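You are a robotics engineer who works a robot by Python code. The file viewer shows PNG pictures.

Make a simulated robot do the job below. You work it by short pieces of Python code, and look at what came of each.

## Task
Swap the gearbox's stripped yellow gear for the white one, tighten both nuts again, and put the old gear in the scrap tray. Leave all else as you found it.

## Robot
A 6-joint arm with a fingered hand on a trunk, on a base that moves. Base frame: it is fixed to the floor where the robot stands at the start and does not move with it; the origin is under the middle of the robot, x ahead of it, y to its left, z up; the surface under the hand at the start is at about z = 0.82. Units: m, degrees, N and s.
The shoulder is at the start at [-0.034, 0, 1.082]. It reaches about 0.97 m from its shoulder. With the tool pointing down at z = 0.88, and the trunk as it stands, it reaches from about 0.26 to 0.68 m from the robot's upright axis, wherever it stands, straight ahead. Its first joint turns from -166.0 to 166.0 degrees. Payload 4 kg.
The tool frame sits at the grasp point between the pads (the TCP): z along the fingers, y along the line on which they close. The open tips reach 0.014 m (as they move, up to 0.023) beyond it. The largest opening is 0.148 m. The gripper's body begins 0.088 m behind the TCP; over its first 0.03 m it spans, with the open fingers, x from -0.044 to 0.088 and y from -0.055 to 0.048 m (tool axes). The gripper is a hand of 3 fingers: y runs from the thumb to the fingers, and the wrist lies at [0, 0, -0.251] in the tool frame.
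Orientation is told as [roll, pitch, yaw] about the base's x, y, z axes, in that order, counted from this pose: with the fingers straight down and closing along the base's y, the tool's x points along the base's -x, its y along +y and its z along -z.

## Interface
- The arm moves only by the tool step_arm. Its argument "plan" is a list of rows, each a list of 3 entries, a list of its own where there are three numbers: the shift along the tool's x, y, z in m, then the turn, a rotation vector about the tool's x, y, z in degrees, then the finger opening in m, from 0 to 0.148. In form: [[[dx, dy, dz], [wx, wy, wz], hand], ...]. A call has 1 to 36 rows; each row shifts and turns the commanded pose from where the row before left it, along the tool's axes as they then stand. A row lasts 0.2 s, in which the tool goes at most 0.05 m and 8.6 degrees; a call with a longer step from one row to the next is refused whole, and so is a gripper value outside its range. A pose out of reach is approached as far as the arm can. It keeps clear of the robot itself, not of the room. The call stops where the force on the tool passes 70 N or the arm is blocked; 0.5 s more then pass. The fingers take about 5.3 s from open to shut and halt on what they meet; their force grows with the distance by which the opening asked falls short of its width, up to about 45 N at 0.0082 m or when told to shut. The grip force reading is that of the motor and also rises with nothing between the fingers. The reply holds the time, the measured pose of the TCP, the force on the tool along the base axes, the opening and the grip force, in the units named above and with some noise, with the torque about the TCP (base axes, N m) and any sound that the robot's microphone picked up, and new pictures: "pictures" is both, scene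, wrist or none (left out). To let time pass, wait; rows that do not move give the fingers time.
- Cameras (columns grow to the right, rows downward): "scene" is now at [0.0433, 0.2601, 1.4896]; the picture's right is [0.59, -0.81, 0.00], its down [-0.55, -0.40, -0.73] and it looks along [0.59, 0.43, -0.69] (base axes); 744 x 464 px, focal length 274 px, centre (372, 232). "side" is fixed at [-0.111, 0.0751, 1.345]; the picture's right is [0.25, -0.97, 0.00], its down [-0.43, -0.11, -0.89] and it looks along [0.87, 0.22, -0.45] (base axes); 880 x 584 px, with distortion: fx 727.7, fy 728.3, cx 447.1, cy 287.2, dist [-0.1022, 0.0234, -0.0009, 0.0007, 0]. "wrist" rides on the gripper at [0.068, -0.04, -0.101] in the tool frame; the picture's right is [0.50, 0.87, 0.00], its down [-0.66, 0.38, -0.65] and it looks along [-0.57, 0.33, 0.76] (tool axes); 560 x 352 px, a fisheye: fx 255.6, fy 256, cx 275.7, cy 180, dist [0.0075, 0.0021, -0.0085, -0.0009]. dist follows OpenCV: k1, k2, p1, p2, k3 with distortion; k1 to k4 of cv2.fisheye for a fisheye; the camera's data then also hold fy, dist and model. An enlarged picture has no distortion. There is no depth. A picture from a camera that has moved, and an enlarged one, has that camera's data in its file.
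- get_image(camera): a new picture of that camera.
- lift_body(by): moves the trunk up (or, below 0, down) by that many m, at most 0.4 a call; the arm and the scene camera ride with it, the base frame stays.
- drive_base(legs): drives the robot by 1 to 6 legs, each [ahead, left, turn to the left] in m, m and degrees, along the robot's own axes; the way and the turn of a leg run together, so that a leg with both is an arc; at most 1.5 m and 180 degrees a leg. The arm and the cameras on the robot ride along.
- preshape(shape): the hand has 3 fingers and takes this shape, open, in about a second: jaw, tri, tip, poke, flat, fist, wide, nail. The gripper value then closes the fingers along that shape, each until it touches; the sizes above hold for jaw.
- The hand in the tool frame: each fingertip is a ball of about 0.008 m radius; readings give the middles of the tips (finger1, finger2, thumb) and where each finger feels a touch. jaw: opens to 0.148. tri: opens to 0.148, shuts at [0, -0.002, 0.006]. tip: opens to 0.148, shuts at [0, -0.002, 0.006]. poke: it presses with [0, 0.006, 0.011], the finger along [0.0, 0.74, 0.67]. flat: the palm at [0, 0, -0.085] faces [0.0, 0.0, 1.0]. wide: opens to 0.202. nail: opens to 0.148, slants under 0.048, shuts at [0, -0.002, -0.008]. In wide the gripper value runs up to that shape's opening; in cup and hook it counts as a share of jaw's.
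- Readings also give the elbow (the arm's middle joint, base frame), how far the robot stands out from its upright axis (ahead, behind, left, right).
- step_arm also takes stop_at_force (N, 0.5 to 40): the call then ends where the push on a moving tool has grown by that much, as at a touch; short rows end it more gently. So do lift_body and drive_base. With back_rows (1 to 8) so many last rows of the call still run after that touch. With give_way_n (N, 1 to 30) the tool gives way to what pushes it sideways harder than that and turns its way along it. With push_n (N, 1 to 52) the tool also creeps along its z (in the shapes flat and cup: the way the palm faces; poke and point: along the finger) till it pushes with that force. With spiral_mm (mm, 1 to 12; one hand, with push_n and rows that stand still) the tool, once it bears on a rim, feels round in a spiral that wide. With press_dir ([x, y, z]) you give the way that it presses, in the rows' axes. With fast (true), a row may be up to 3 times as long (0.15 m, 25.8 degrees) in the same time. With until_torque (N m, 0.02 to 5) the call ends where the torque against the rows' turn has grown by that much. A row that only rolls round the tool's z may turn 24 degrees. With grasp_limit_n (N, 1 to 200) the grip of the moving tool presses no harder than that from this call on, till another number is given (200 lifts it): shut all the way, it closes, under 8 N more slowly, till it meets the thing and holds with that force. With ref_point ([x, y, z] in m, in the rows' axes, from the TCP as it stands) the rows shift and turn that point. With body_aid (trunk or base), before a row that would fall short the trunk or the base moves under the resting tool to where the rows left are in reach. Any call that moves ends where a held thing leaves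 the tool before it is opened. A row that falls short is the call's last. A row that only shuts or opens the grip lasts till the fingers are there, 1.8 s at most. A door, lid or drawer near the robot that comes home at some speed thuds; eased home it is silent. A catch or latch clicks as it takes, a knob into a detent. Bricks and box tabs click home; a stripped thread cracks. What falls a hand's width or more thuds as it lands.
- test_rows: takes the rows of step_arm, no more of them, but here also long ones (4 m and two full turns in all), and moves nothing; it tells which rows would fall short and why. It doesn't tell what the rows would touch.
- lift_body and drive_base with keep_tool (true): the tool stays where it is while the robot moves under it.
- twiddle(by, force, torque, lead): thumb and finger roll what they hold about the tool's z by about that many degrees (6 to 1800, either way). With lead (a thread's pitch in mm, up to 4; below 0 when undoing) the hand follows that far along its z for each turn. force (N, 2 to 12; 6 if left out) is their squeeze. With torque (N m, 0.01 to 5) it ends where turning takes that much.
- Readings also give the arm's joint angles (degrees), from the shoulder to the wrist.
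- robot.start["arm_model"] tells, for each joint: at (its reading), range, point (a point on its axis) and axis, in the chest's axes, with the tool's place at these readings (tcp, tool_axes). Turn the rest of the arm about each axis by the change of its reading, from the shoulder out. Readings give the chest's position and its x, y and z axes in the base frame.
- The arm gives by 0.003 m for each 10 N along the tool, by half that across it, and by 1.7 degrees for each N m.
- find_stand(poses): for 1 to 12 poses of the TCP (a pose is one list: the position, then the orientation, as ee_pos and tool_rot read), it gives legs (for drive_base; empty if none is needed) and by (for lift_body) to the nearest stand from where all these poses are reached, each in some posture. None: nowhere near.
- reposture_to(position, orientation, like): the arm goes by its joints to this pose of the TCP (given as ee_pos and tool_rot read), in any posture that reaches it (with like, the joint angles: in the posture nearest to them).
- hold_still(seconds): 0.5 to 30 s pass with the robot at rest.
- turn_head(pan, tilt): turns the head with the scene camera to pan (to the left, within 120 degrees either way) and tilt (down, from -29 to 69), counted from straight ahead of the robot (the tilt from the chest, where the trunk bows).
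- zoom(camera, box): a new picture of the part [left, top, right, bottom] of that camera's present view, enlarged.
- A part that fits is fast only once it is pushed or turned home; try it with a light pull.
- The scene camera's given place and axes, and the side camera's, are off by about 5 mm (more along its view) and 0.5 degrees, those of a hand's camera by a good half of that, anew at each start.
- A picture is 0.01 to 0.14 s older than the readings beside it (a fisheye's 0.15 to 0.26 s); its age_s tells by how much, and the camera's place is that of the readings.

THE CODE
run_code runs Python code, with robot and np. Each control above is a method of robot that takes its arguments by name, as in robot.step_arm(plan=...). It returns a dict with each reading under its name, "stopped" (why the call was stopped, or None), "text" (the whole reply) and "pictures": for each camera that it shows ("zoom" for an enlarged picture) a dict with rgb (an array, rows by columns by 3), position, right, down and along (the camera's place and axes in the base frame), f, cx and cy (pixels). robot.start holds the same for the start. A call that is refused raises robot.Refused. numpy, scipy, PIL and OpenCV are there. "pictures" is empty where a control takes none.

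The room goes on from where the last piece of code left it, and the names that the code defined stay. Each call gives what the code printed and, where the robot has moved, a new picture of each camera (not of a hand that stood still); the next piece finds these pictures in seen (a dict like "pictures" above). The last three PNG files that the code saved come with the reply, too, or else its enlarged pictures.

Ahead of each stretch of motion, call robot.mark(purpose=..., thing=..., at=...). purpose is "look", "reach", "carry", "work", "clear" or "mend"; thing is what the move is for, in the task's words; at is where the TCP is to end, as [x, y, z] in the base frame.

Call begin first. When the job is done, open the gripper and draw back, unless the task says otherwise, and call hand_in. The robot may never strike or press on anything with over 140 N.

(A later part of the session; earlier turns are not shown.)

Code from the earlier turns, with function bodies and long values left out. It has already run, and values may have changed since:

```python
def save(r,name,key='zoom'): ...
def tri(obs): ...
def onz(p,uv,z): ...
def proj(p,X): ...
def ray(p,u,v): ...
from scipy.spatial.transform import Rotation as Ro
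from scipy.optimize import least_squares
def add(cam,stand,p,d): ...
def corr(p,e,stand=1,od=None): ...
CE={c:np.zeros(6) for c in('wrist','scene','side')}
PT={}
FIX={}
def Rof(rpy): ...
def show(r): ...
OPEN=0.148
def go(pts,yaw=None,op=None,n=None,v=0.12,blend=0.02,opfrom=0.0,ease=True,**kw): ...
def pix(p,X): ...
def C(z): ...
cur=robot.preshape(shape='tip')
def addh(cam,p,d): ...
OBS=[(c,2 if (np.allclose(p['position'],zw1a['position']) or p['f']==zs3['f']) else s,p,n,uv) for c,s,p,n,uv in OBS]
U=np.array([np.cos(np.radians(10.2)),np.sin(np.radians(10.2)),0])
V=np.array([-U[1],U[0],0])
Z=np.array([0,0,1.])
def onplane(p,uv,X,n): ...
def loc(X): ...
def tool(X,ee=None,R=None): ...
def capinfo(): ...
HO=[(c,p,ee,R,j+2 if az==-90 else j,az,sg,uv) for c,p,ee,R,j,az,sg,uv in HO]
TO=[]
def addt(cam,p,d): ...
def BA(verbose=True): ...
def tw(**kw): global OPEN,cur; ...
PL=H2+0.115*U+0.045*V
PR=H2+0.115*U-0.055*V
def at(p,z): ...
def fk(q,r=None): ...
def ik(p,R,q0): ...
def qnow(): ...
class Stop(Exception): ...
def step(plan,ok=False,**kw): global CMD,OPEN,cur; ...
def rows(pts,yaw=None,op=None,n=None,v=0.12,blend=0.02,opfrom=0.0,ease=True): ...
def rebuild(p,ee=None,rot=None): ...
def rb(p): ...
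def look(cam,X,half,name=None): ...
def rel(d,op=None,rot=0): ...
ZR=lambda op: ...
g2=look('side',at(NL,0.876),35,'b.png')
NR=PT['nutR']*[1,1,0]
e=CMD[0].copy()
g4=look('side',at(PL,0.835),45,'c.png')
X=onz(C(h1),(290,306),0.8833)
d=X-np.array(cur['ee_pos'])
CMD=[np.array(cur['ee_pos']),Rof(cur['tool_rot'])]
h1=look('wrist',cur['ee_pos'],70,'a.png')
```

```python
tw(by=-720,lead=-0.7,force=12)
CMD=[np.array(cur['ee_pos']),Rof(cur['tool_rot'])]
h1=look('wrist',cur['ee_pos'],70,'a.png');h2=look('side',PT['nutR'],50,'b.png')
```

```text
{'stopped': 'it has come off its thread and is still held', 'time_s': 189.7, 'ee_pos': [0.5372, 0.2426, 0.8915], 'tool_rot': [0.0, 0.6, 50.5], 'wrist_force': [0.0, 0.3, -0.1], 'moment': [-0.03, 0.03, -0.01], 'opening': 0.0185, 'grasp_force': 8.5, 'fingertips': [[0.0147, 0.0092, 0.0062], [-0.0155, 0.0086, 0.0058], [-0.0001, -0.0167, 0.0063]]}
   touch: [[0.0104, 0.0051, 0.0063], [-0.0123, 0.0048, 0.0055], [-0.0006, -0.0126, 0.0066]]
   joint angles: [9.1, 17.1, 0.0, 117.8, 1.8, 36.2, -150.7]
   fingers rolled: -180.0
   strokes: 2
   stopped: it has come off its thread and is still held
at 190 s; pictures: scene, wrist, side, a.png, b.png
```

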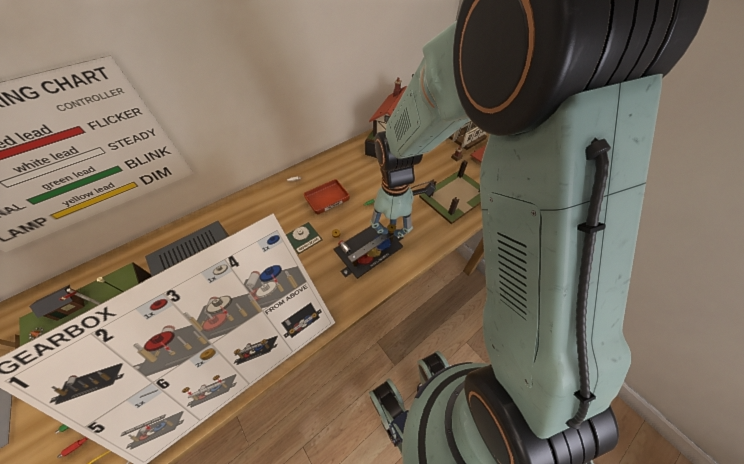

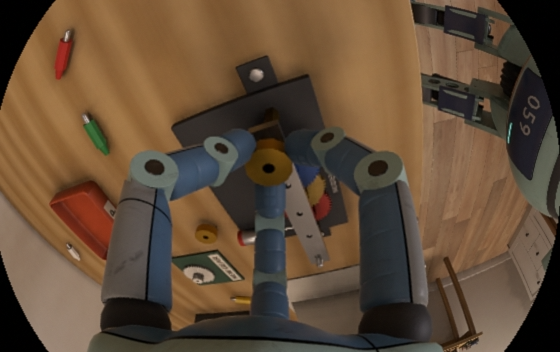

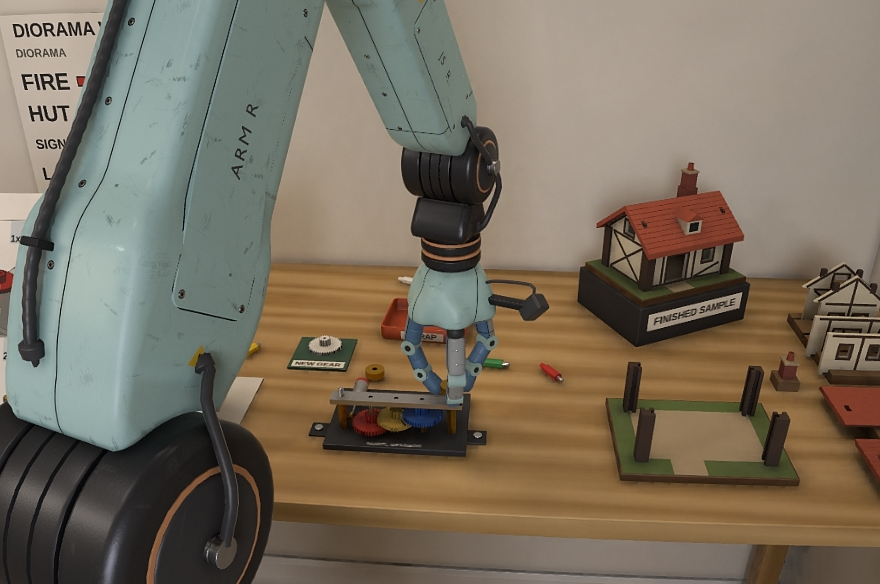

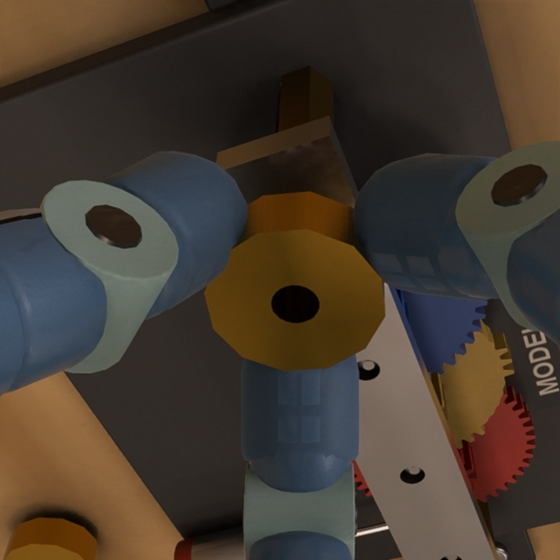

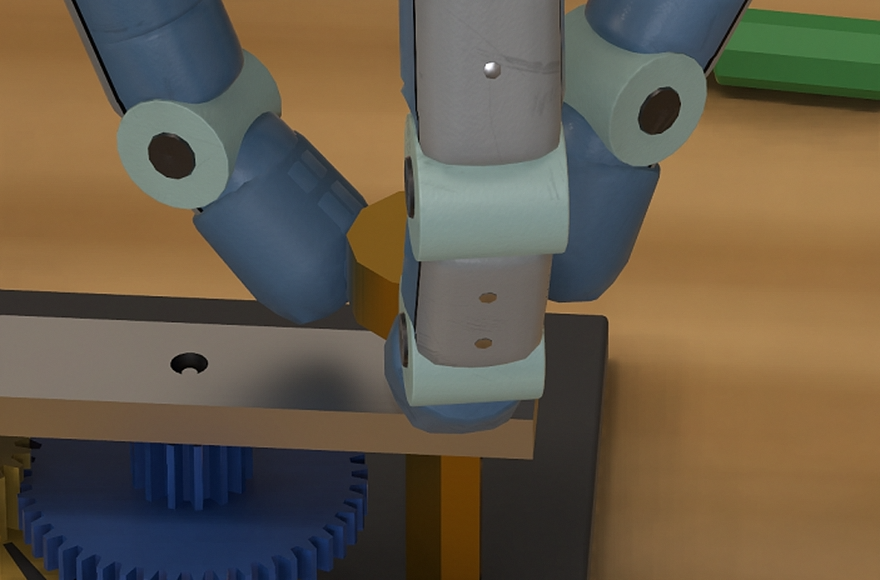

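```python
robot.mark(purpose='carry',thing='right nut',at=at(PR,0.835))
step([[[0,0,-0.0015],[0,0,-4],0.0]]*4+[[[0,0,-0.002],[0,0,0],0.0]],stop_at_force=7)
assert cur['grasp_force']>5 and cur['opening']>0.012
go([at(CMD[0],0.92),at(PR,0.91),at(PR,0.843)],yaw=-20,n=14,blend=0.04)
step([rel([0,0,-0.002])]*2+[rel([0,0,-0.0012])]*7,stop_at_force=2.5,ok=True)
g5=look('side',at(PR,0.835),45,'c.png')
```

```text
{'stopped': None, 'time_s': 191.2, 'ee_pos': [0.5369, 0.2429, 0.9001], 'tool_rot': [0.1, 0.6, 66.3], 'wrist_force': [-0.3, 0.1, 0.0], 'moment': [-0.01, -0.04, 0.04], 'opening': 0.0193, 'grasp_force': 10.9, 'fingertips': [[0.0141, 0.0084, 0.0056], [-0.0148, 0.0087, 0.0062], [-0.0001, -0.0167, 0.0063]]}
   touch: [[0.0111, 0.0052, 0.0059], [-0.0106, 0.0054, 0.0056], [0.0005, -0.012, 0.0062]]
   joint angles: [9.1, 16.2, 0.0, 117.5, 1.6, 37.3, -166.2]
   joints allow a turn about the tool's z of: [340.0, 0.0]
   err mm [-0.3533  0.2354  0.6004] dq [-0.0455 -0.1378  0.1048 -0.0742 -0.024   0.3054] last dir [ 1. -1. -1. -1.  1. -1.] chest [0.0796, 0.3086, 1.0873]
Traceback (most recent call last):
  File "code34", line 4, in <module>
    go([at(CMD[0],0.92),at(PR,0.91),at(PR,0.843)],yaw=-20,n=14,blend=0.04)
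    ~~^^^^^^^^^^^^^^^^^^^^^^^^^^^^^^^^^^^^^^^^^^^^^^^^^^^^^^^^^^^^^^^^^^^^
  File "code10", line 31, in go
    return step(rows(pts,yaw,op,n,v,blend,opfrom,ease),**kw)
  File "code20", line 19, in step
    before=cur;cur=robot.step_arm(plan=plan,**kw);OPEN=plan[-1][2];show(cur)
                   ~~~~~~~~~~~~~~^^^^^^^^^^^^^^^^
Refused: row 6 steps farther than a row can; nothing moved
at 191 s; pictures: scene, wrist, side
```

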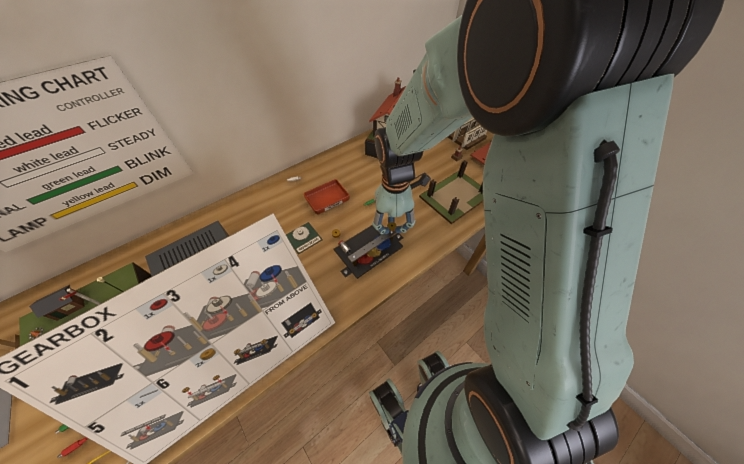

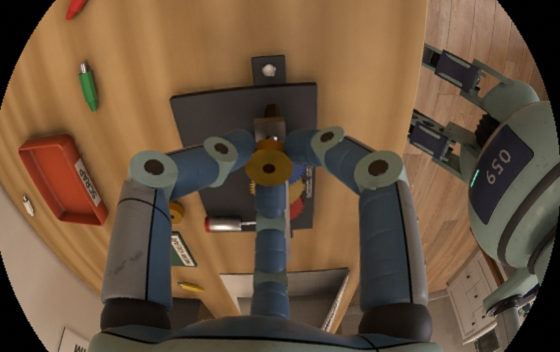

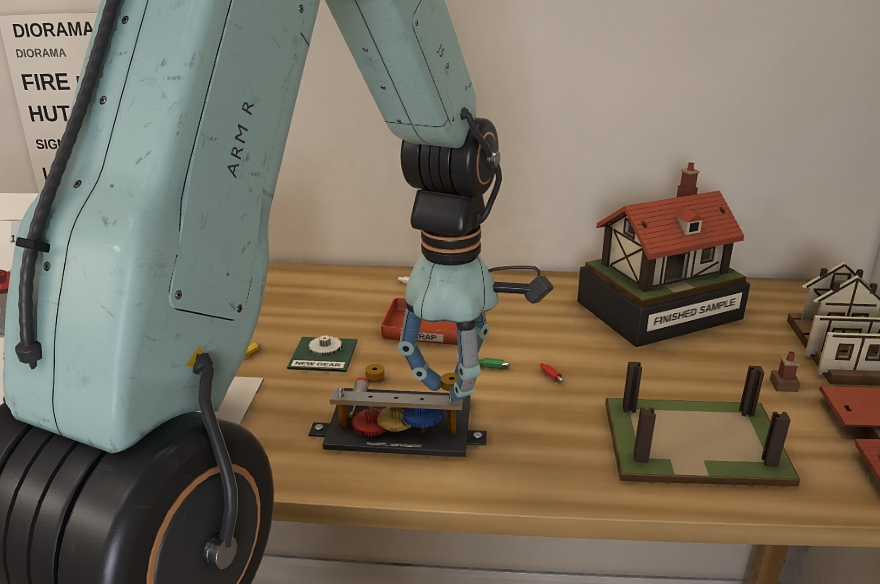

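```python
go([at(CMD[0],0.92),at(PR,0.91),at(PR,0.843)],yaw=-20,n=16,blend=0.04)
step([rel([0,0,-0.002])]*2+[rel([0,0,-0.0012])]*7,stop_at_force=2.5,ok=True)
g5=look('side',at(PR,0.835),45,'c.png')
g6=look('side',PT['h2'],75,'b.png')
```

```text
{'stopped': None, 'time_s': 194.8, 'ee_pos': [0.6491, 0.2703, 0.8434], 'tool_rot': [0.2, 0.0, -19.9], 'wrist_force': [-0.4, -0.4, 0.1], 'moment': [0.0, -0.01, -0.01], 'opening': 0.0194, 'grasp_force': 11.3, 'fingertips': [[0.0147, 0.0086, 0.0058], [-0.0151, 0.0096, 0.0046], [-0.0001, -0.0167, 0.0063]]}
   touch: [[0.0108, 0.0056, 0.0067], [-0.0113, 0.0056, 0.0062], [-0.0002, -0.0127, 0.006]]
   joint angles: [4.5, 33.9, 0.0, 95.4, 1.4, 41.4, -75.5]
   joints allow a turn about the tool's z of: [240.0, -90.0]
   err mm [0.2778 0.266  0.4   ] dq [ 0.0605 -0.0382 -0.0068  0.3073 -0.0051 -0.3901] last dir [-1.  1.  1.  1. -1.  1.] chest [0.0795, 0.3086, 1.0873]
{'stopped': "stopped in row 9: the force on the tool changed by as much as was asked; the commanded pose now lies on the row's line, as far along as the tool got", 'time_s': 197.0, 'ee_pos': [0.6483, 0.2687, 0.8357], 'tool_rot': [0.3, 0.0, -20.3], 'wrist_force': [-0.1, 0.8, 1.1], 'moment': [-0.03, 0.02, 0.03], 'opening': 0.0195, 'grasp_force': 12.4, 'fingertips': [[0.0141, 0.0091, 0.0044], [-0.0151, 0.0096, 0.0046], [-0.0001, -0.0167, 0.0063]]}
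   touch: [[0.0107, 0.0054, 0.0064], [-0.011, 0.0049, 0.0047], [-0.0007, -0.0122, 0.0058]]
   joint angles: [4.5, 34.6, 0.0, 95.7, 1.4, 40.3, -75.1]
   joints allow a turn about the tool's z of: [240.0, -90.0]
   stopped in row 9: the force on the tool changed by as much as was asked; the commanded pose now lies on the row's line, as far along as the tool got
at 197 s; pictures: scene, wrist, side, c.png, b.png
```

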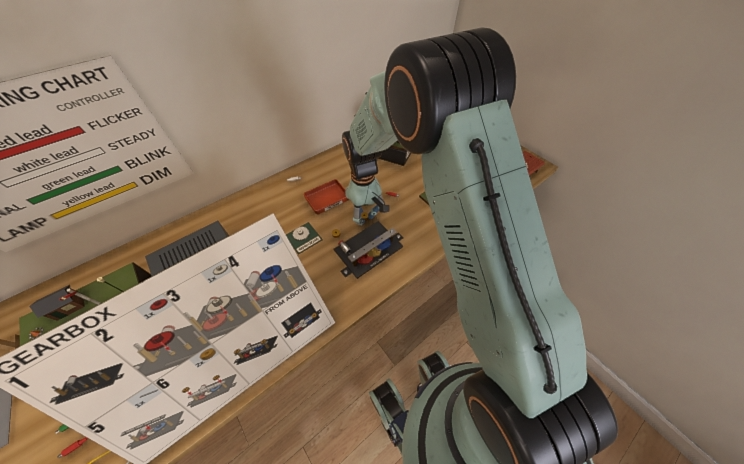

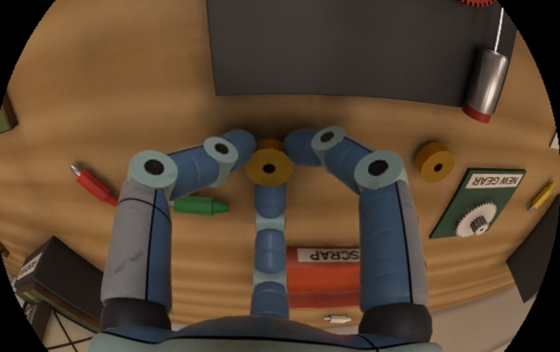

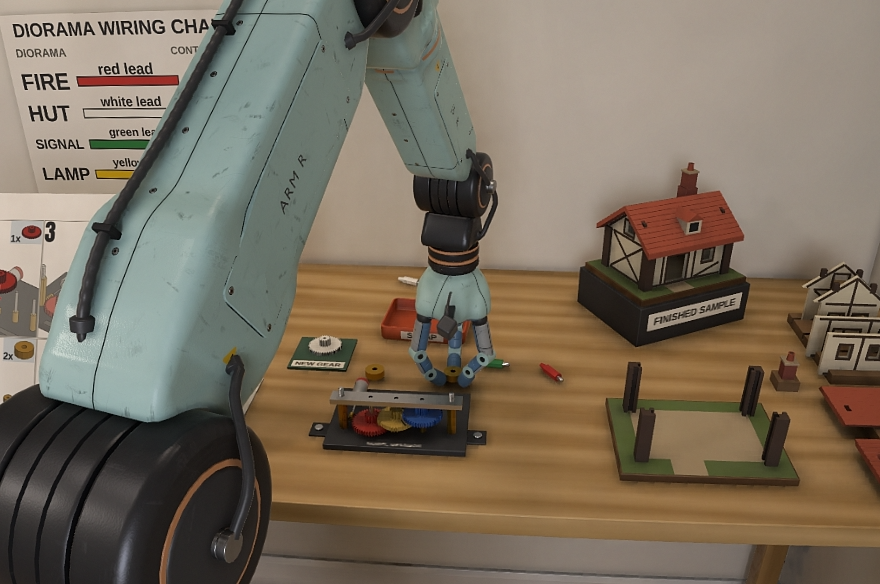

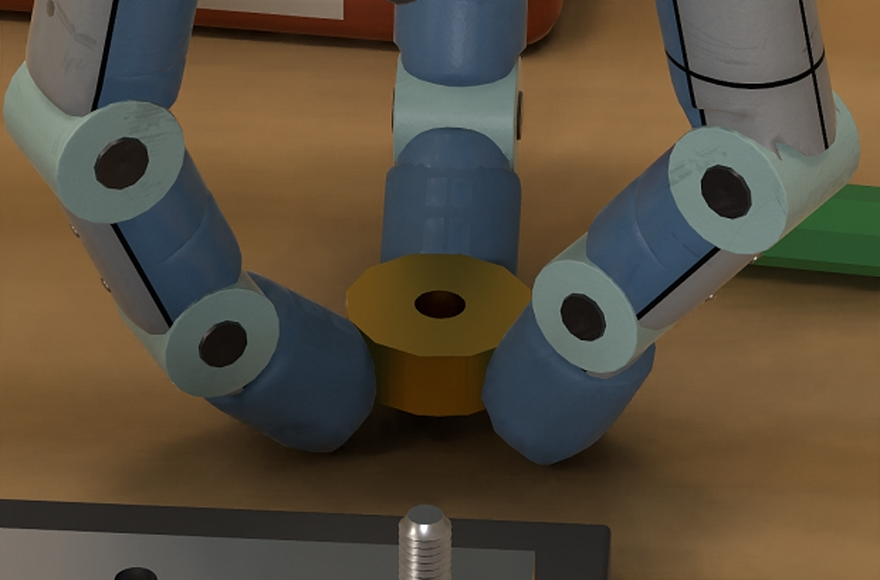

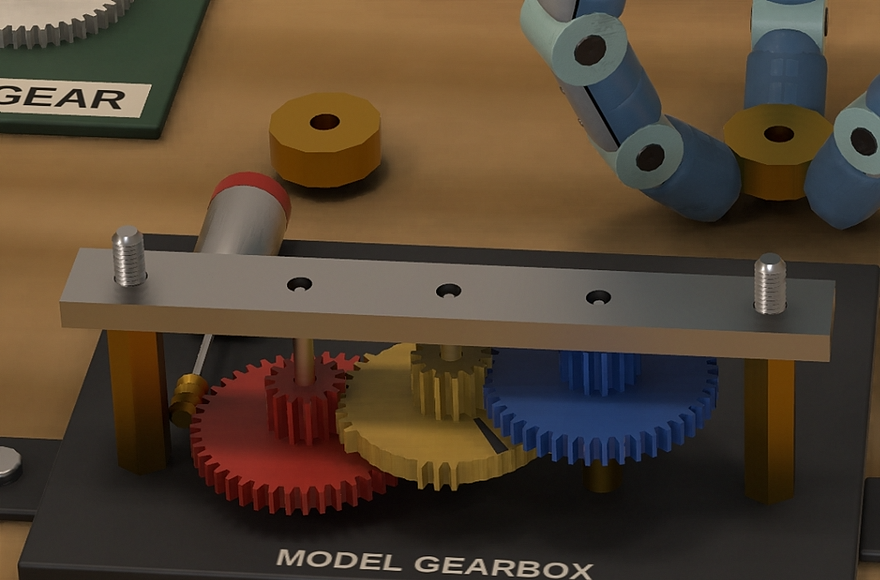

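```python
CMD[1]=Rof([0,0,-20])
robot.mark(purpose='clear',thing='right nut',at=at(CMD[0],0.86))
step([rel([0,0,0.0003],0.034),ZR(0.034)])
H2=PT['h2']*[1,1,0];GB=H2+0.005*U
robot.mark(purpose='reach',thing='gearbox top bar',at=at(GB,0.8733))
e=CMD[0].copy()
go([at(e,0.915),at(GB,0.915),at(GB,0.890)],yaw=-79.8,op=0.05,opfrom=0.2,n=13,blend=0.04)
i1=look('wrist',PT['h2'],130,'a.png');i2=look('side',PT['h2'],75,'b.png');i3=look('scene',PT['h2'],50,'c.png')
```

```text
{'stopped': None, 'time_s': 198.5, 'ee_pos': [0.6483, 0.2687, 0.8356], 'tool_rot': [0.3, 0.1, -20.3], 'wrist_force': [0.4, -0.1, 0.4], 'moment': [-0.01, 0.0, 0.0], 'opening': 0.0323, 'grasp_force': 0.1, 'fingertips': [[0.014, 0.0077, 0.0036], [-0.0139, 0.0086, 0.0027], [-0.0005, -0.0198, 0.0037]]}
   touch: [[0.0086, 0.0042, 0.0034], [-0.01, 0.0045, 0.0029], [0.0001, -0.0148, 0.0033]]
   joint angles: [4.6, 34.7, 0.0, 95.7, 1.5, 40.2, -75.2]
   joints allow a turn about the tool's z of: [240.0, -90.0]
   err mm [ 0.   0.  -0.4] dq [ 0.148   0.051  -0.0134  0.5251 -0.0154 -0.2462] last dir [ 0. -1. -1. -1.  1.  0.] chest [0.0796, 0.3086, 1.0873]
{'stopped': None, 'time_s': 201.5, 'ee_pos': [0.5299, 0.3076, 0.8887], 'tool_rot': [-0.2, 0.3, -79.8], 'wrist_force': [0.3, -0.2, 0.3], 'moment': [0.03, -0.01, 0.02], 'opening': 0.048, 'grasp_force': 0.0, 'fingertips': [[0.0287, 0.017, 0.006], [-0.0295, 0.0163, 0.0058], [-0.0002, -0.0337, 0.0061]]}
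   joint angles: [0.5, 16.0, 0.0, 120.2, 0.4, 34.7, -10.9]
   joints allow a turn about the tool's z of: [180.0, -160.0]
   err mm [-0.142   2.2904 -1.3   ] dq [-0.1641  0.2569 -0.1485  0.4082  0.1441 -0.1758] last dir [-1.  1.  1.  1. -1.  1.] chest [0.0795, 0.3087, 1.0873]
at 202 s; pictures: scene, wrist, side, a.png, b.png, c.png
```

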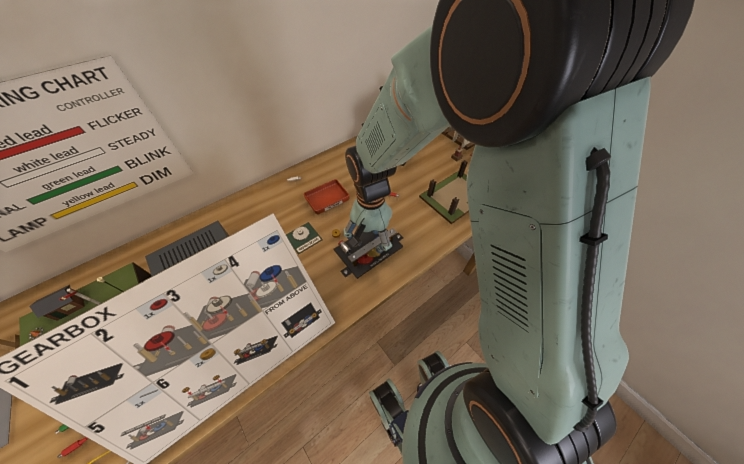

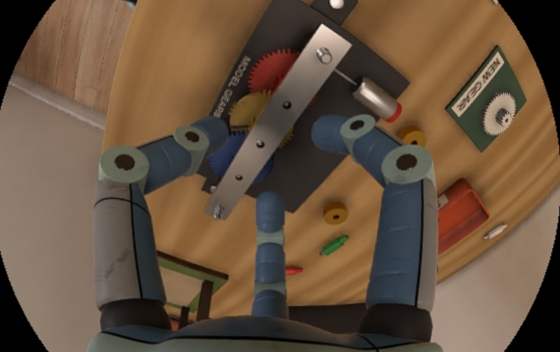

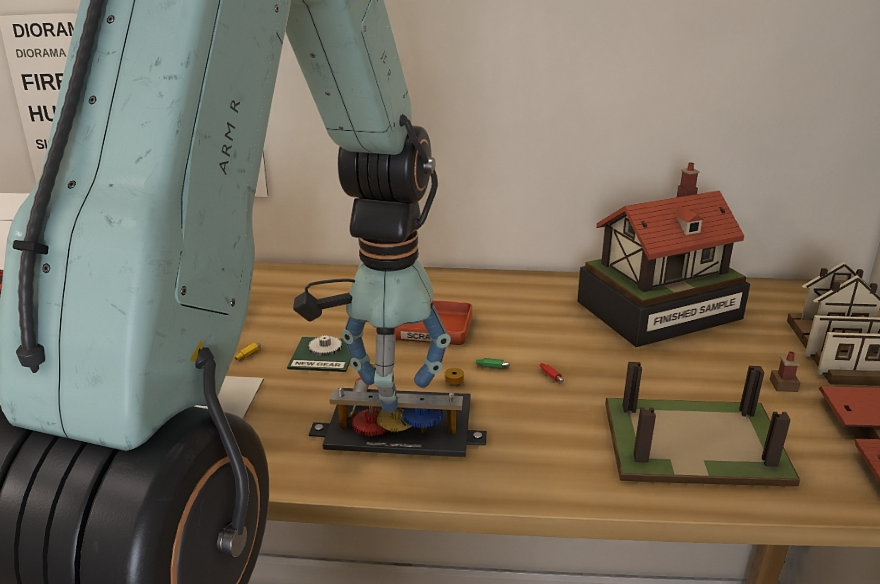

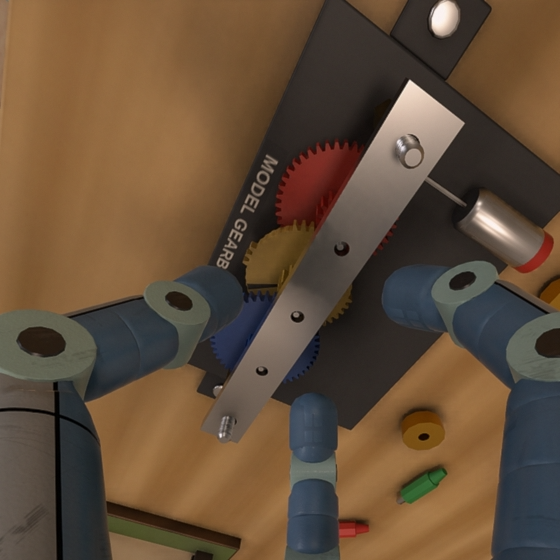

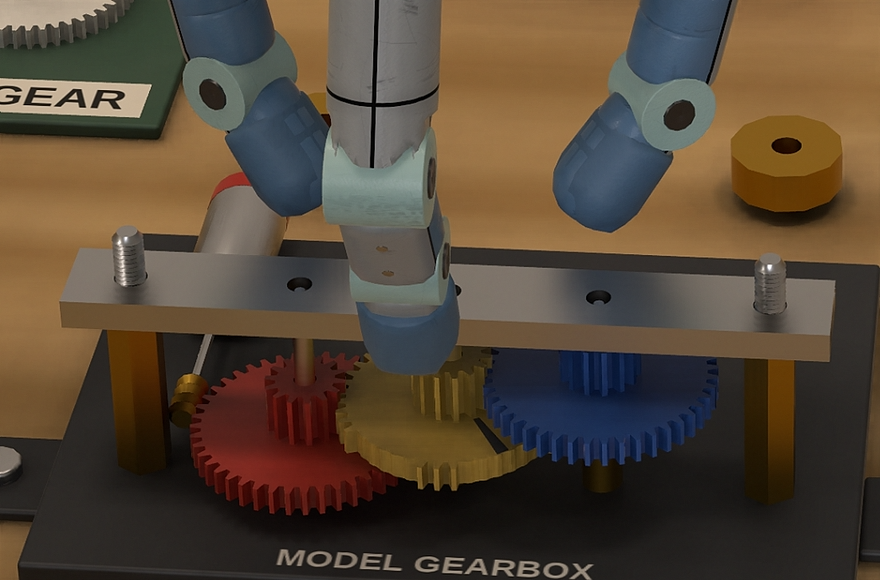

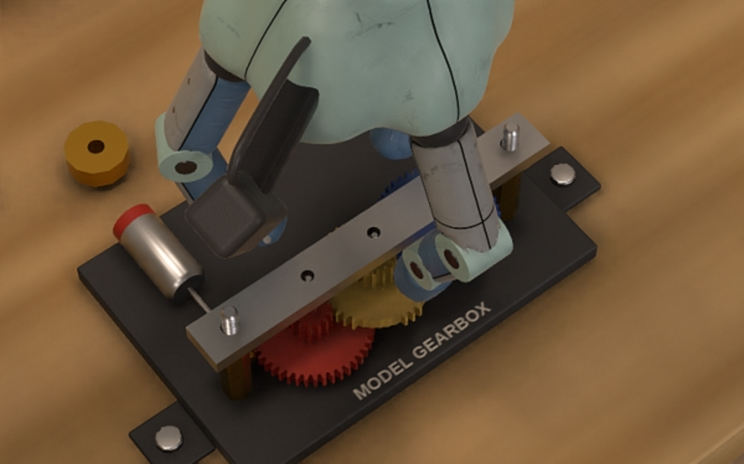

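```python
add('wrist',1,i1,{'h1':(342,249),'h2':(297.5,317),'h3':(261.5,371),'sL':(413,158),'sR':(222,437),'bL':(444,18),'pR':(423.5,436.5)})
add('side',1,i2,{'sL':(127,231),'sR':(770,258),'pR':(786.5,146)});add('side',1,g2,{'sL':(439.5,240.5)});add('side',1,g5,{'sR':(425.5,515)});add('side',1,g4,{'pL':(438.5,312)})
add('scene',1,i3,{'sL':(229.5,314),'sR':(513.5,127),'pL':(96,146.5),'bL':(169,436.5),'bR':(563,173)})
def BA(verbose=True):
    names=sorted({o[3] for o in OBS});poses=sorted({tuple(o[2]['ee']) for o in OBS if o[0]=='wrist'})
    x0=[CE['wrist'],CE['scene'],CE['side'],np.zeros(3),[.047,-.01,.009,.062,-.04,.01]*2,np.zeros(6*len(poses))]
    for n in names: x0.append(PT[n] if n in PT else tri([(o[2],o[4]) for o in OBS if o[3]==n])[0])
    x0=np.concatenate(x0);ci={'wrist':0,'scene':6,'side':12};K=33+6*len(poses)
    sig=np.array([.003,.003,.003]+[.005]*3+([.003,.003,.005]+[.008]*3)*2+[.002,.002,.003])
    hp=poses.index((0.5139,0.3637,0.9161))
    def res(x):
        PE=x[33:K].reshape(-1,6);P={n:x[K+3*j:K+3+3*j] for j,n in enumerate(names)};cache={}
        out=[x[:21]/sig,(PE/np.array([.0005]*3+[.002]*3)).ravel(),[(x[23]-x[29])/.0005,(x[26]-x[32])/.0005]]
        def cam(c,s,p,pe=True):
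            k=(id(p),pe)
            if k not in cache:
                q=corr(p,x[ci[c]:ci[c]+6],1 if c=='side' else s,x[18:21])
                if c=='wrist' and pe:
                    e=PE[poses.index(tuple(p['ee']))];Q=Ro.from_rotvec(e[3:]).as_matrix()
                    q.update(position=p['ee']+e[:3]+Q@(q['position']-p['ee']),right=Q@q['right'],down=Q@q['down'],along=Q@q['along'])
                cache[k]=q
            return cache[k]
        def rr(q,X,uv,sg): return (proj(q,X)-uv)*((X-q['position'])@q['along'])/q['f']/sg
        for c,s,p,n,uv in OBS: out.append(rr(cam(c,s,p),P[n],uv,0.0004 if n[0]=='b' else 0.0002))
        for c,p,ee,R,j,az,sg,uv in HO:
            r_,zz,ww=x[21+3*j:24+3*j];a=np.radians(az)
            X=ee+PE[hp,:3]+R@np.array([r_*np.cos(a)-sg*ww*np.sin(a),r_*np.sin(a)+sg*ww*np.cos(a),zz]);out.append(rr(cam(c,1,p),X,uv,0.0004))
        for c,p,X,uv in TO: out.append(rr(cam(c,1,p),X+PE[hp,:3],uv,0.0012))
        for n,(X,sg) in FIX.items(): out.append((P[n]-X)/sg)
        for a,b in(('nutL','nutR'),('sL','sR'),('bL','bR'),('pL','pR')): out.append([(P[a][2]-P[b][2])/0.0002])
        for a,b in(('nutL','sL'),('nutR','sR'),('nutL','nutL3')): out.append((P[a][:2]-P[b][:2])/0.0002)
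        return np.concatenate(out)
    s=least_squares(res,x0,x_scale=0.001,loss='soft_l1',max_nfev=15);x=s.x
    sd=np.sqrt(np.diag(np.linalg.inv(s.jac.T@s.jac)))
    for c in ci: CE[c]=x[ci[c]:ci[c]+6]
    for j,n in enumerate(names): PT[n]=x[K+3*j:K+3+3*j]
    for c in ci: print(c,CE[c][:3]*1000,np.degrees(CE[c][3:]))
    print('rms',np.sqrt(np.mean(s.fun**2)),'max',np.abs(s.fun).max())
    for p,e in zip(poses,x[33:K].reshape(-1,6)): print(np.array(p),e[:3]*1000,np.degrees(e[3:]))
    for j,n in enumerate(names): print(n,PT[n],sd[K+3*j:K+3+3*j]*1000)
FIX['pL']=(np.array([0.63,0.37,0.833]),np.array([1,1,0.0005]))
BA()
```

```text
wrist [ 2.6972 -0.7849 -3.6243] [-0.1     0.2128 -0.0138]
scene [ 1.2154 -1.4697 -0.4833] [ 0.194  -0.2548 -0.0279]
side [ 0.2729 -1.0642  3.3636] [-0.1261 -0.4166  0.2746]
rms 1.5274258660880686 max 8.80831989824327
[0.4139 0.0832 1.0867] [ 0.4813  0.0439 -0.2032] [-0.0217  0.0008 -0.0143]
[0.5139 0.3637 0.9161] [ 0.5751 -0.0026  0.6986] [-0.0347  0.0097  0.0928]
[0.5143 0.3647 0.8941] [-1.2562 -0.3282 -0.5063] [-0.0087  0.0115 -0.0208]
[0.5144 0.3653 0.8856] [ 0.7292 -0.0494  0.5769] [0.0023 0.0005 0.0002]
[0.5146 0.3665 0.9069] [ 0.112  -0.9487  0.0393] [-0.005   0.0012  0.001 ]
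[0.5148 0.3657 0.886 ] [0.119  0.0388 0.0392] [-0.0006 -0.0011 -0.0004]
[0.5157 0.3649 0.8869] [-0.1022 -0.9803 -0.0755] [-0.0007  0.0018  0.0011]
[0.5299 0.3076 0.8887] [ 0.3943 -1.234   2.318 ] [-0.0189 -0.0092  0.0253]
[0.5574 0.3925 1.0877] [-0.4355  1.6395 -0.9116] [ 0.0308  0.013  -0.0525]
W [0.6783 0.4576 0.8385] [0.7315 0.7681 0.523 ]
bL [0.5088 0.3939 0.8246] [0.573  0.536  0.3824]
bR [0.5411 0.2125 0.8245] [0.8318 0.6086 0.4076]
h1 [0.5199 0.3316 0.8701] [0.6107 0.5428 0.2285]
h2 [0.525  0.3031 0.8701] [0.6397 0.5502 0.2318]
h3 [0.5301 0.2745 0.87  ] [0.678  0.5612 0.2605]
nutL [0.5139 0.364  0.8831] [0.5653 0.5319 0.2942]
nutL3 [0.5139 0.3641 0.8864] [0.5836 0.5426 0.3651]
nutR [0.5359 0.2418 0.8826] [0.7187 0.5725 0.2913]
pL [0.6323 0.3687 0.8307] [1.3219 0.8866 1.0839]
pR [0.6481 0.2651 0.8306] [1.661  1.1204 1.0872]
sL [0.5148 0.3654 0.8808] [0.8789 1.1511 0.443 ]
sR [0.5359 0.2425 0.8808] [0.7446 0.844  0.4038]
at 202 s; pictures: none, as the robot has not moved
```

```python
import scipy.optimize as so
def least_squares(f,x0,**kw):
    if kw.get('loss'): kw.update(loss='linear',max_nfev=30)
    return so.least_squares(f,x0,**kw)
BA()
for c,s,p,n,uv in OBS[-18:]:
    q=corr(p,CE[c]);X=PT[n];print(c,n,(proj(q,X)-uv)*((X-q['position'])@q['along'])/p['f']*1000)
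```

```text
wrist [ 3.6264 -0.1511 -3.6057] [-0.2856  0.2258 -0.3071]
scene [ 0.5876 -0.4529 -0.829 ] [ 0.3081 -0.3157 -0.1297]
side [-0.4667  2.5172  2.2223] [ 0.2104 -0.4559  0.0424]
rms 0.8318909879704354 max 4.865655921647472
[0.4139 0.0832 1.0867] [ 0.1336  0.0478 -0.3394] [-0.0537  0.0524 -0.0808]
[0.5139 0.3637 0.9161] [0.1015 0.1493 0.0077] [-0.1186 -0.1783  0.1227]
[0.5143 0.3647 0.8941] [ 0.3363 -0.0789 -0.745 ] [-0.0915  0.1018 -0.1066]
[0.5144 0.3653 0.8856] [ 0.4188 -0.0292  0.3854] [0.0134 0.0057 0.0022]
[0.5146 0.3665 0.9069] [-0.1477 -0.8111 -0.1365] [-0.0347  0.0164  0.0081]
[0.5148 0.3657 0.886 ] [-0.1446  0.0657 -0.1776] [-0.007  -0.0086 -0.004 ]
[0.5157 0.3649 0.8869] [-0.3035 -0.91   -0.2547] [-0.004   0.0143  0.0083]
[0.5299 0.3076 0.8887] [ 0.1419 -0.1275  1.9591] [-0.2038  0.0261  0.3011]
[0.5574 0.3925 1.0877] [-0.4129  1.3054 -1.0702] [ 0.1543  0.1706 -0.1959]
W [0.6786 0.459  0.8393] [0.4519 0.3909 0.388 ]
bL [0.5094 0.3947 0.8248] [0.3026 0.2834 0.2824]
bR [0.5424 0.2134 0.8247] [0.4392 0.3639 0.2923]
h1 [0.5206 0.3327 0.8703] [0.2897 0.2843 0.1419]
h2 [0.5258 0.3041 0.8704] [0.303  0.2939 0.1389]
h3 [0.531  0.2755 0.8703] [0.3247 0.3075 0.1418]
nutL [0.5145 0.3652 0.8833] [0.2753 0.2735 0.1728]
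nutL3 [0.5145 0.3652 0.8866] [0.3136 0.2844 0.2912]
nutR [0.5368 0.2429 0.883 ] [0.3435 0.32   0.1714]
pL [0.6317 0.3696 0.8327] [0.4556 0.3738 0.3072]
pR [0.6477 0.2676 0.8327] [0.5688 0.4255 0.3268]
sL [0.5144 0.3652 0.8812] [0.2943 0.2806 0.2094]
sR [0.5364 0.2427 0.8811] [0.356  0.3348 0.1981]
wrist h1 [-0.3983  0.8575]
wrist h2 [-0.341   1.1136]
wrist h3 [-0.1074  1.4555]
wrist sL [-0.0335  0.3013]
wrist sR [0.4098 2.9183]
wrist bL [0.33   0.2952]
wrist pR [0.7772 1.4951]
side sL [-0.0877  0.2678]
side sR [-0.0606  0.3229]
side pR [ 0.0229 -0.0847]
side sL [-0.0223  0.2474]
side sR [-0.1204  0.1495]
side pL [-0.0024 -0.0538]
scene sL [-0.0986 -0.7906]
scene sR [-0.1806  0.3017]
scene pL [0.0212 0.0265]
scene bL [-0.1213  0.2186]
scene bR [0.0167 0.1579]
at 202 s; pictures: none, as the robot has not moved
```

```python
OBS=[o for o in OBS if not(o[0]=='wrist' and o[3]=='sR')]
H2=PT['h2']*[1,1,0];GB=H2+0.005*U
go([at(GB-0.001*V,0.8735)],n=4,stop_at_force=3)
i1=look('wrist',PT['h2'],110,'a.png');i2=look('side',PT['h2'],75,'b.png')
```

```text
{'stopped': None, 'time_s': 202.7, 'ee_pos': [0.5308, 0.306, 0.8729], 'tool_rot': [-0.2, 0.3, -79.7], 'wrist_force': [0.0, 0.2, -0.6], 'moment': [-0.03, -0.02, -0.03], 'opening': 0.048, 'grasp_force': 0.0, 'fingertips': [[0.0287, 0.017, 0.006], [-0.0295, 0.0163, 0.0058], [-0.0002, -0.0337, 0.0061]]}
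   joint angles: [0.7, 18.1, 0.0, 120.4, 0.5, 32.3, -11.2]
   joints allow a turn about the tool's z of: [180.0, -160.0]
   err mm [-0.1309  1.9876 -0.6   ] dq [-0.1209  0.1709 -0.1746  0.4425  0.258  -0.356 ] last dir [ 1.  1.  1.  1. -1. -1.] chest [0.0795, 0.3086, 1.0873]
at 203 s; pictures: scene, wrist, side, a.png, b.png
```

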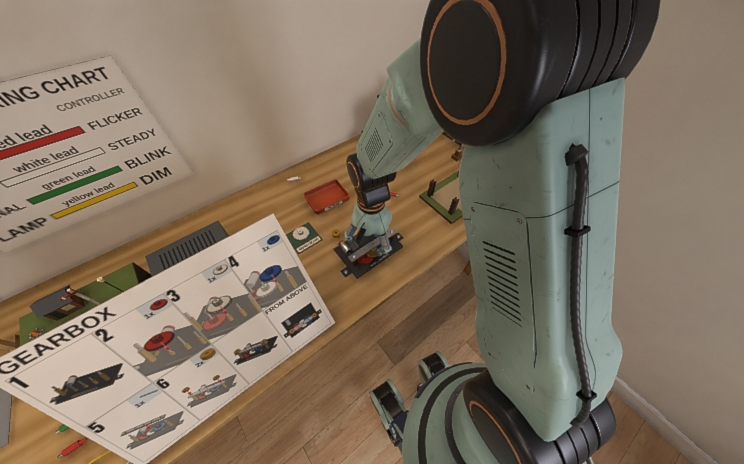

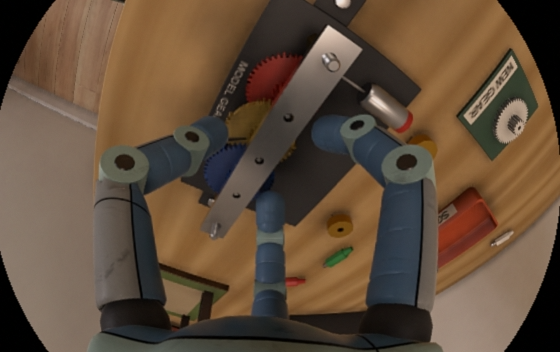

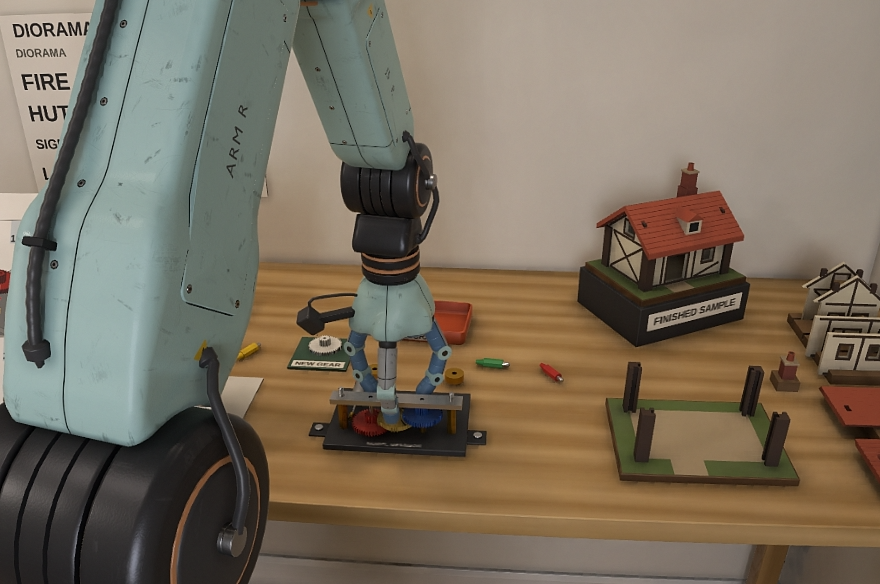

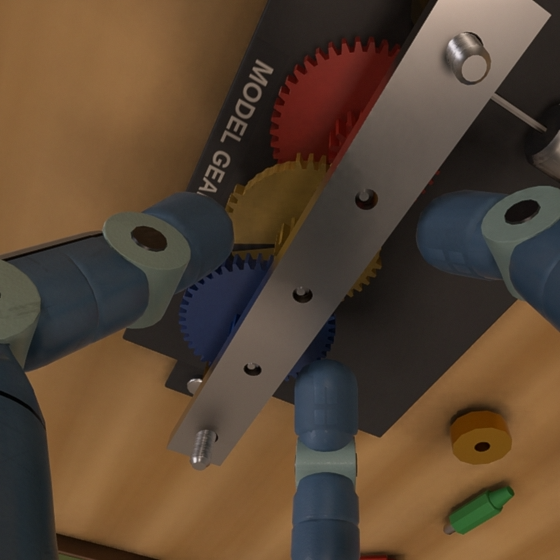

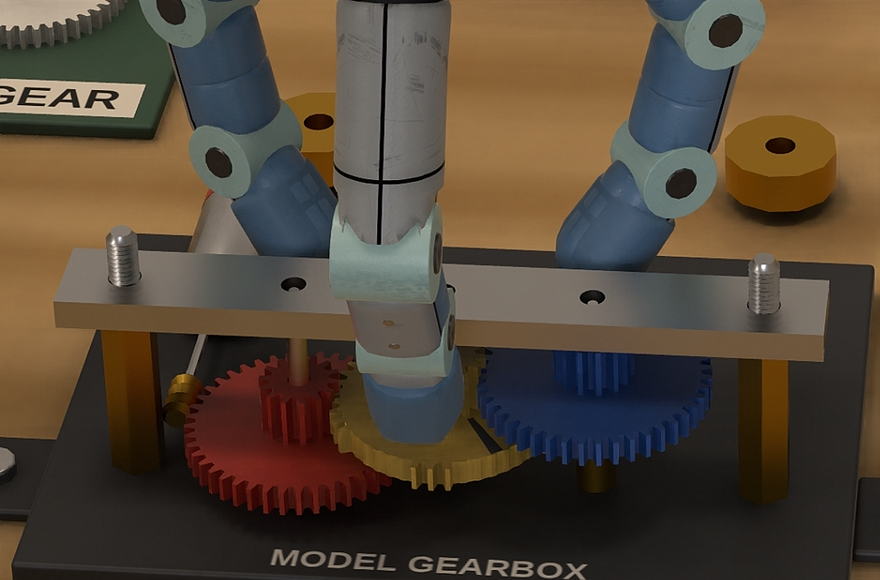

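```python
def truepos(z,d):
    q=C(z)
    def f(e):
        Q=Ro.from_rotvec(e[3:]).as_matrix();w=dict(q);w.update(position=z['ee']+e[:3]+Q@(q['position']-z['ee']),right=Q@q['right'],down=Q@q['down'],along=Q@q['along'])
        return np.concatenate([e/np.array([.0008]*3+[.002]*3)]+[(proj(w,PT[n])-uv)*((PT[n]-w['position'])@w['along'])/w['f']/.0002 for n,uv in d.items()])
    s=so.least_squares(f,np.zeros(6),x_scale=.001);print('true pos',z['ee']+s.x[:3],'d',s.x[:3]*1000,np.degrees(s.x[3:]),'res',np.abs(s.fun[6:]).max()*.2);return z['ee']+s.x[:3]
tp=truepos(i1,{'h1':(366,200),'h2':(302,295),'h3':(252,370),'sL':(474,68),'sR':(199,464),'pR':(482,446.5)})
dz=float(np.clip(0.8732-tp[2],-.0015,.0015))
step([rel([0,0,dz],0.0),ZR(0.0),ZR(0.0),ZR(0.0)],grasp_limit_n=12)
j1=look('wrist',PT['h2'],110,'a.png');j2=look('side',PT['h2'],75,'b.png');j3=look('scene',PT['h2'],50,'c.png')
```

```text
true pos [0.5304 0.3064 0.8734] d [-0.365   0.4348  0.509 ] [-0.0782  0.074  -0.2001] res 0.33407082979337127
{'stopped': None, 'time_s': 205.3, 'ee_pos': [0.5308, 0.3048, 0.8732], 'tool_rot': [-0.2, 0.3, -79.7], 'wrist_force': [2.9, -0.2, -0.2], 'moment': [-0.03, -0.02, 0.01], 'opening': 0.0211, 'grasp_force': 12.0, 'fingertips': [[0.0056, 0.0076, 0.0022], [-0.008, 0.0077, 0.002], [0.0001, -0.0194, 0.0061]]}
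   mean force: [1.99, 0.54, 0.15]
   touch: [[0.0056, 0.0039, 0.0029], [-0.0079, 0.0025, 0.0032], [-0.0003, -0.0147, 0.0054]]
   joint angles: [0.8, 18.0, 0.0, 120.4, 0.5, 32.3, -11.3]
   joints allow a turn about the tool's z of: [180.0, -160.0]
   err mm [-0.1309  0.7876 -0.091 ] dq [ 0.0468  0.1085 -0.1868  0.4915  0.334  -0.5626] last dir [0. 0. 0. 0. 0. 0.] chest [0.0798, 0.3087, 1.0873]
at 205 s; pictures: scene, wrist, side, a.png, b.png, c.png
```

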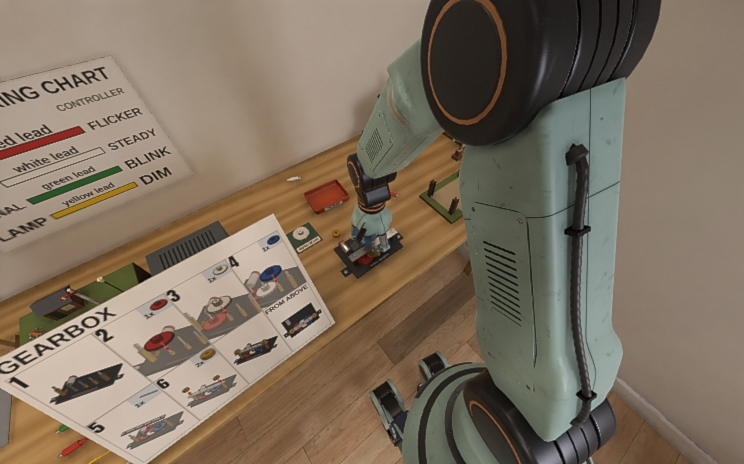

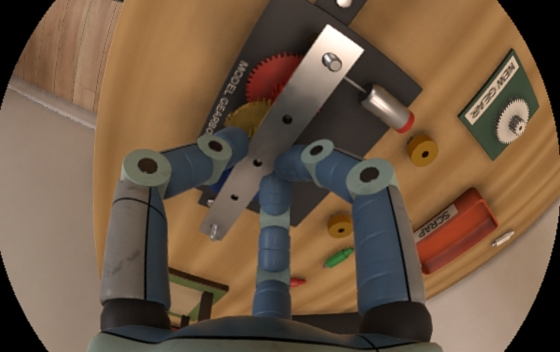

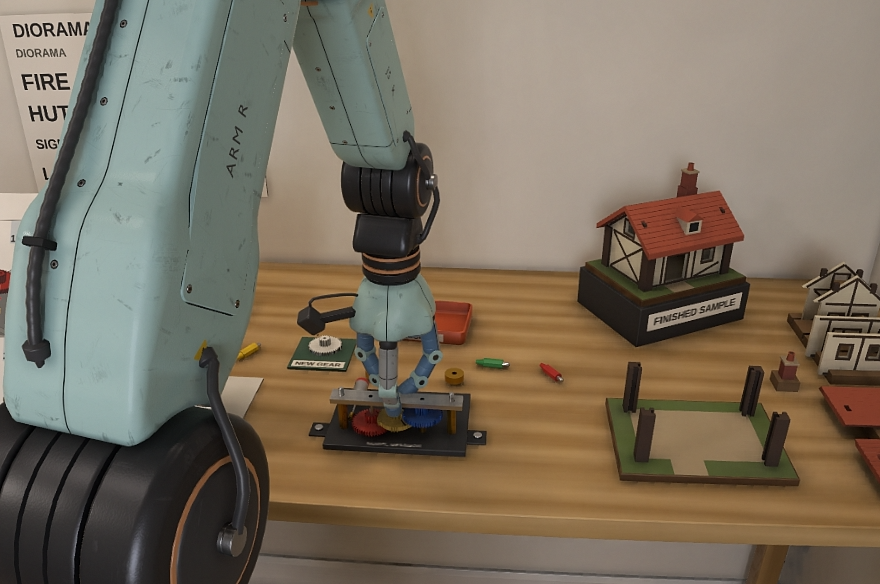

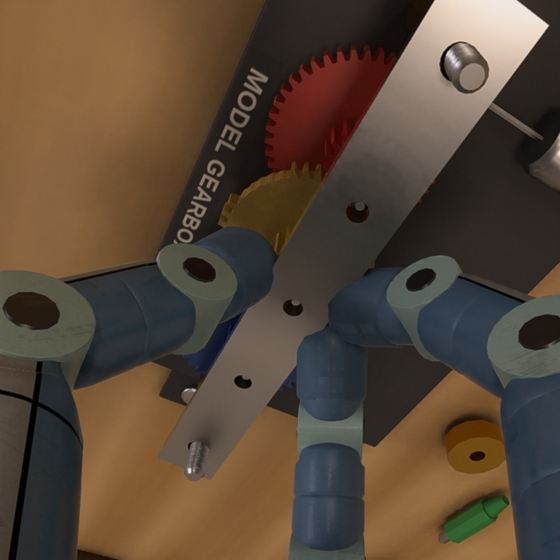

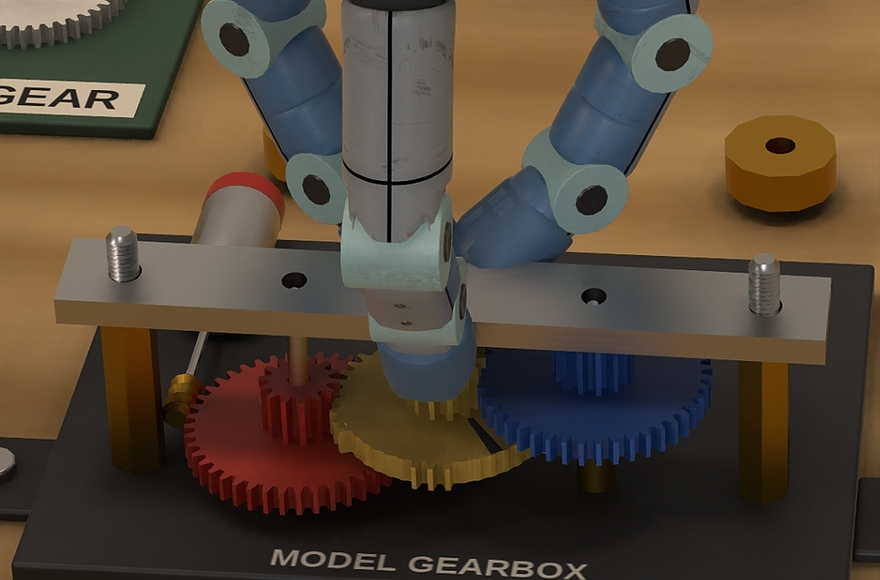

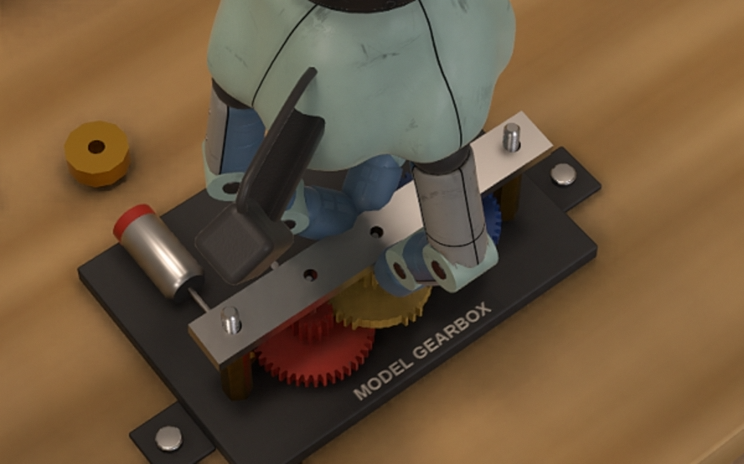

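```python
def about(X,rv,d=(0,0,0),n=2,op=None):
    # rows that turn about world point X by rotation vector rv (deg, base axes) and shift by d
    p0,Ra=CMD;X=np.array(X,float);out=[];pp,Rp=p0,Ra
    for i in range(1,n+1):
        s=i/n;Q=Ro.from_rotvec(np.radians(np.array(rv,float))*s).as_matrix();p=X+Q@(p0-X)+np.array(d,float)*s;Rn=Q@Ra
        out.append([(Rp.T@(p-pp)).tolist(),np.degrees(Ro.from_matrix(Rp.T@Rn).as_rotvec()).tolist(),OPEN if op is None else op]);pp,Rp=p,Rn
    return out
PB=(PT['pL']+PT['pR'])/2
robot.mark(purpose='carry',thing='gearbox top bar',at=at(PB+0.006*U,0.841))
step(about(CMD[0]+CMD[1]@[0,-0.0057,0.005],6.5*V,0.0007*U+0.001*Z,n=3),stop_at_force=7)
k1=look('wrist',PT['h2'],110,'a.png');k2=look('side',PT['h2'],75,'b.png');k3=look('scene',PT['h2'],50,'c.png')
```

```text
{'stopped': None, 'time_s': 206.4, 'ee_pos': [0.531, 0.3052, 0.8733], 'tool_rot': [-6.4, 0.1, -80.3], 'wrist_force': [-0.3, -0.5, 0.5], 'moment': [0.0, -0.04, 0.04], 'opening': 0.0214, 'grasp_force': 12.4, 'fingertips': [[0.0055, 0.0072, 0.0024], [-0.0074, 0.0079, 0.0003], [0.0001, -0.0194, 0.0061]]}
   touch: [[0.0042, 0.0035, 0.0025], [-0.0053, 0.0035, 0.0021], [-0.0001, -0.0152, 0.0053]]
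   joint angles: [0.0, 21.0, 0.0, 115.1, -1.5, 40.9, -8.5]
   joints allow a turn about the tool's z of: [180.0, -160.0]
   err mm [-1.1409  0.9699 -0.3136] dq [-0.0296 -0.1171  0.2987  0.2496 -0.2569  0.3298] last dir [-1.  1. -1. -1.  1.  1.] chest [0.0795, 0.3086, 1.0873]
at 206 s; pictures: scene, wrist, side, a.png, b.png, c.png
```

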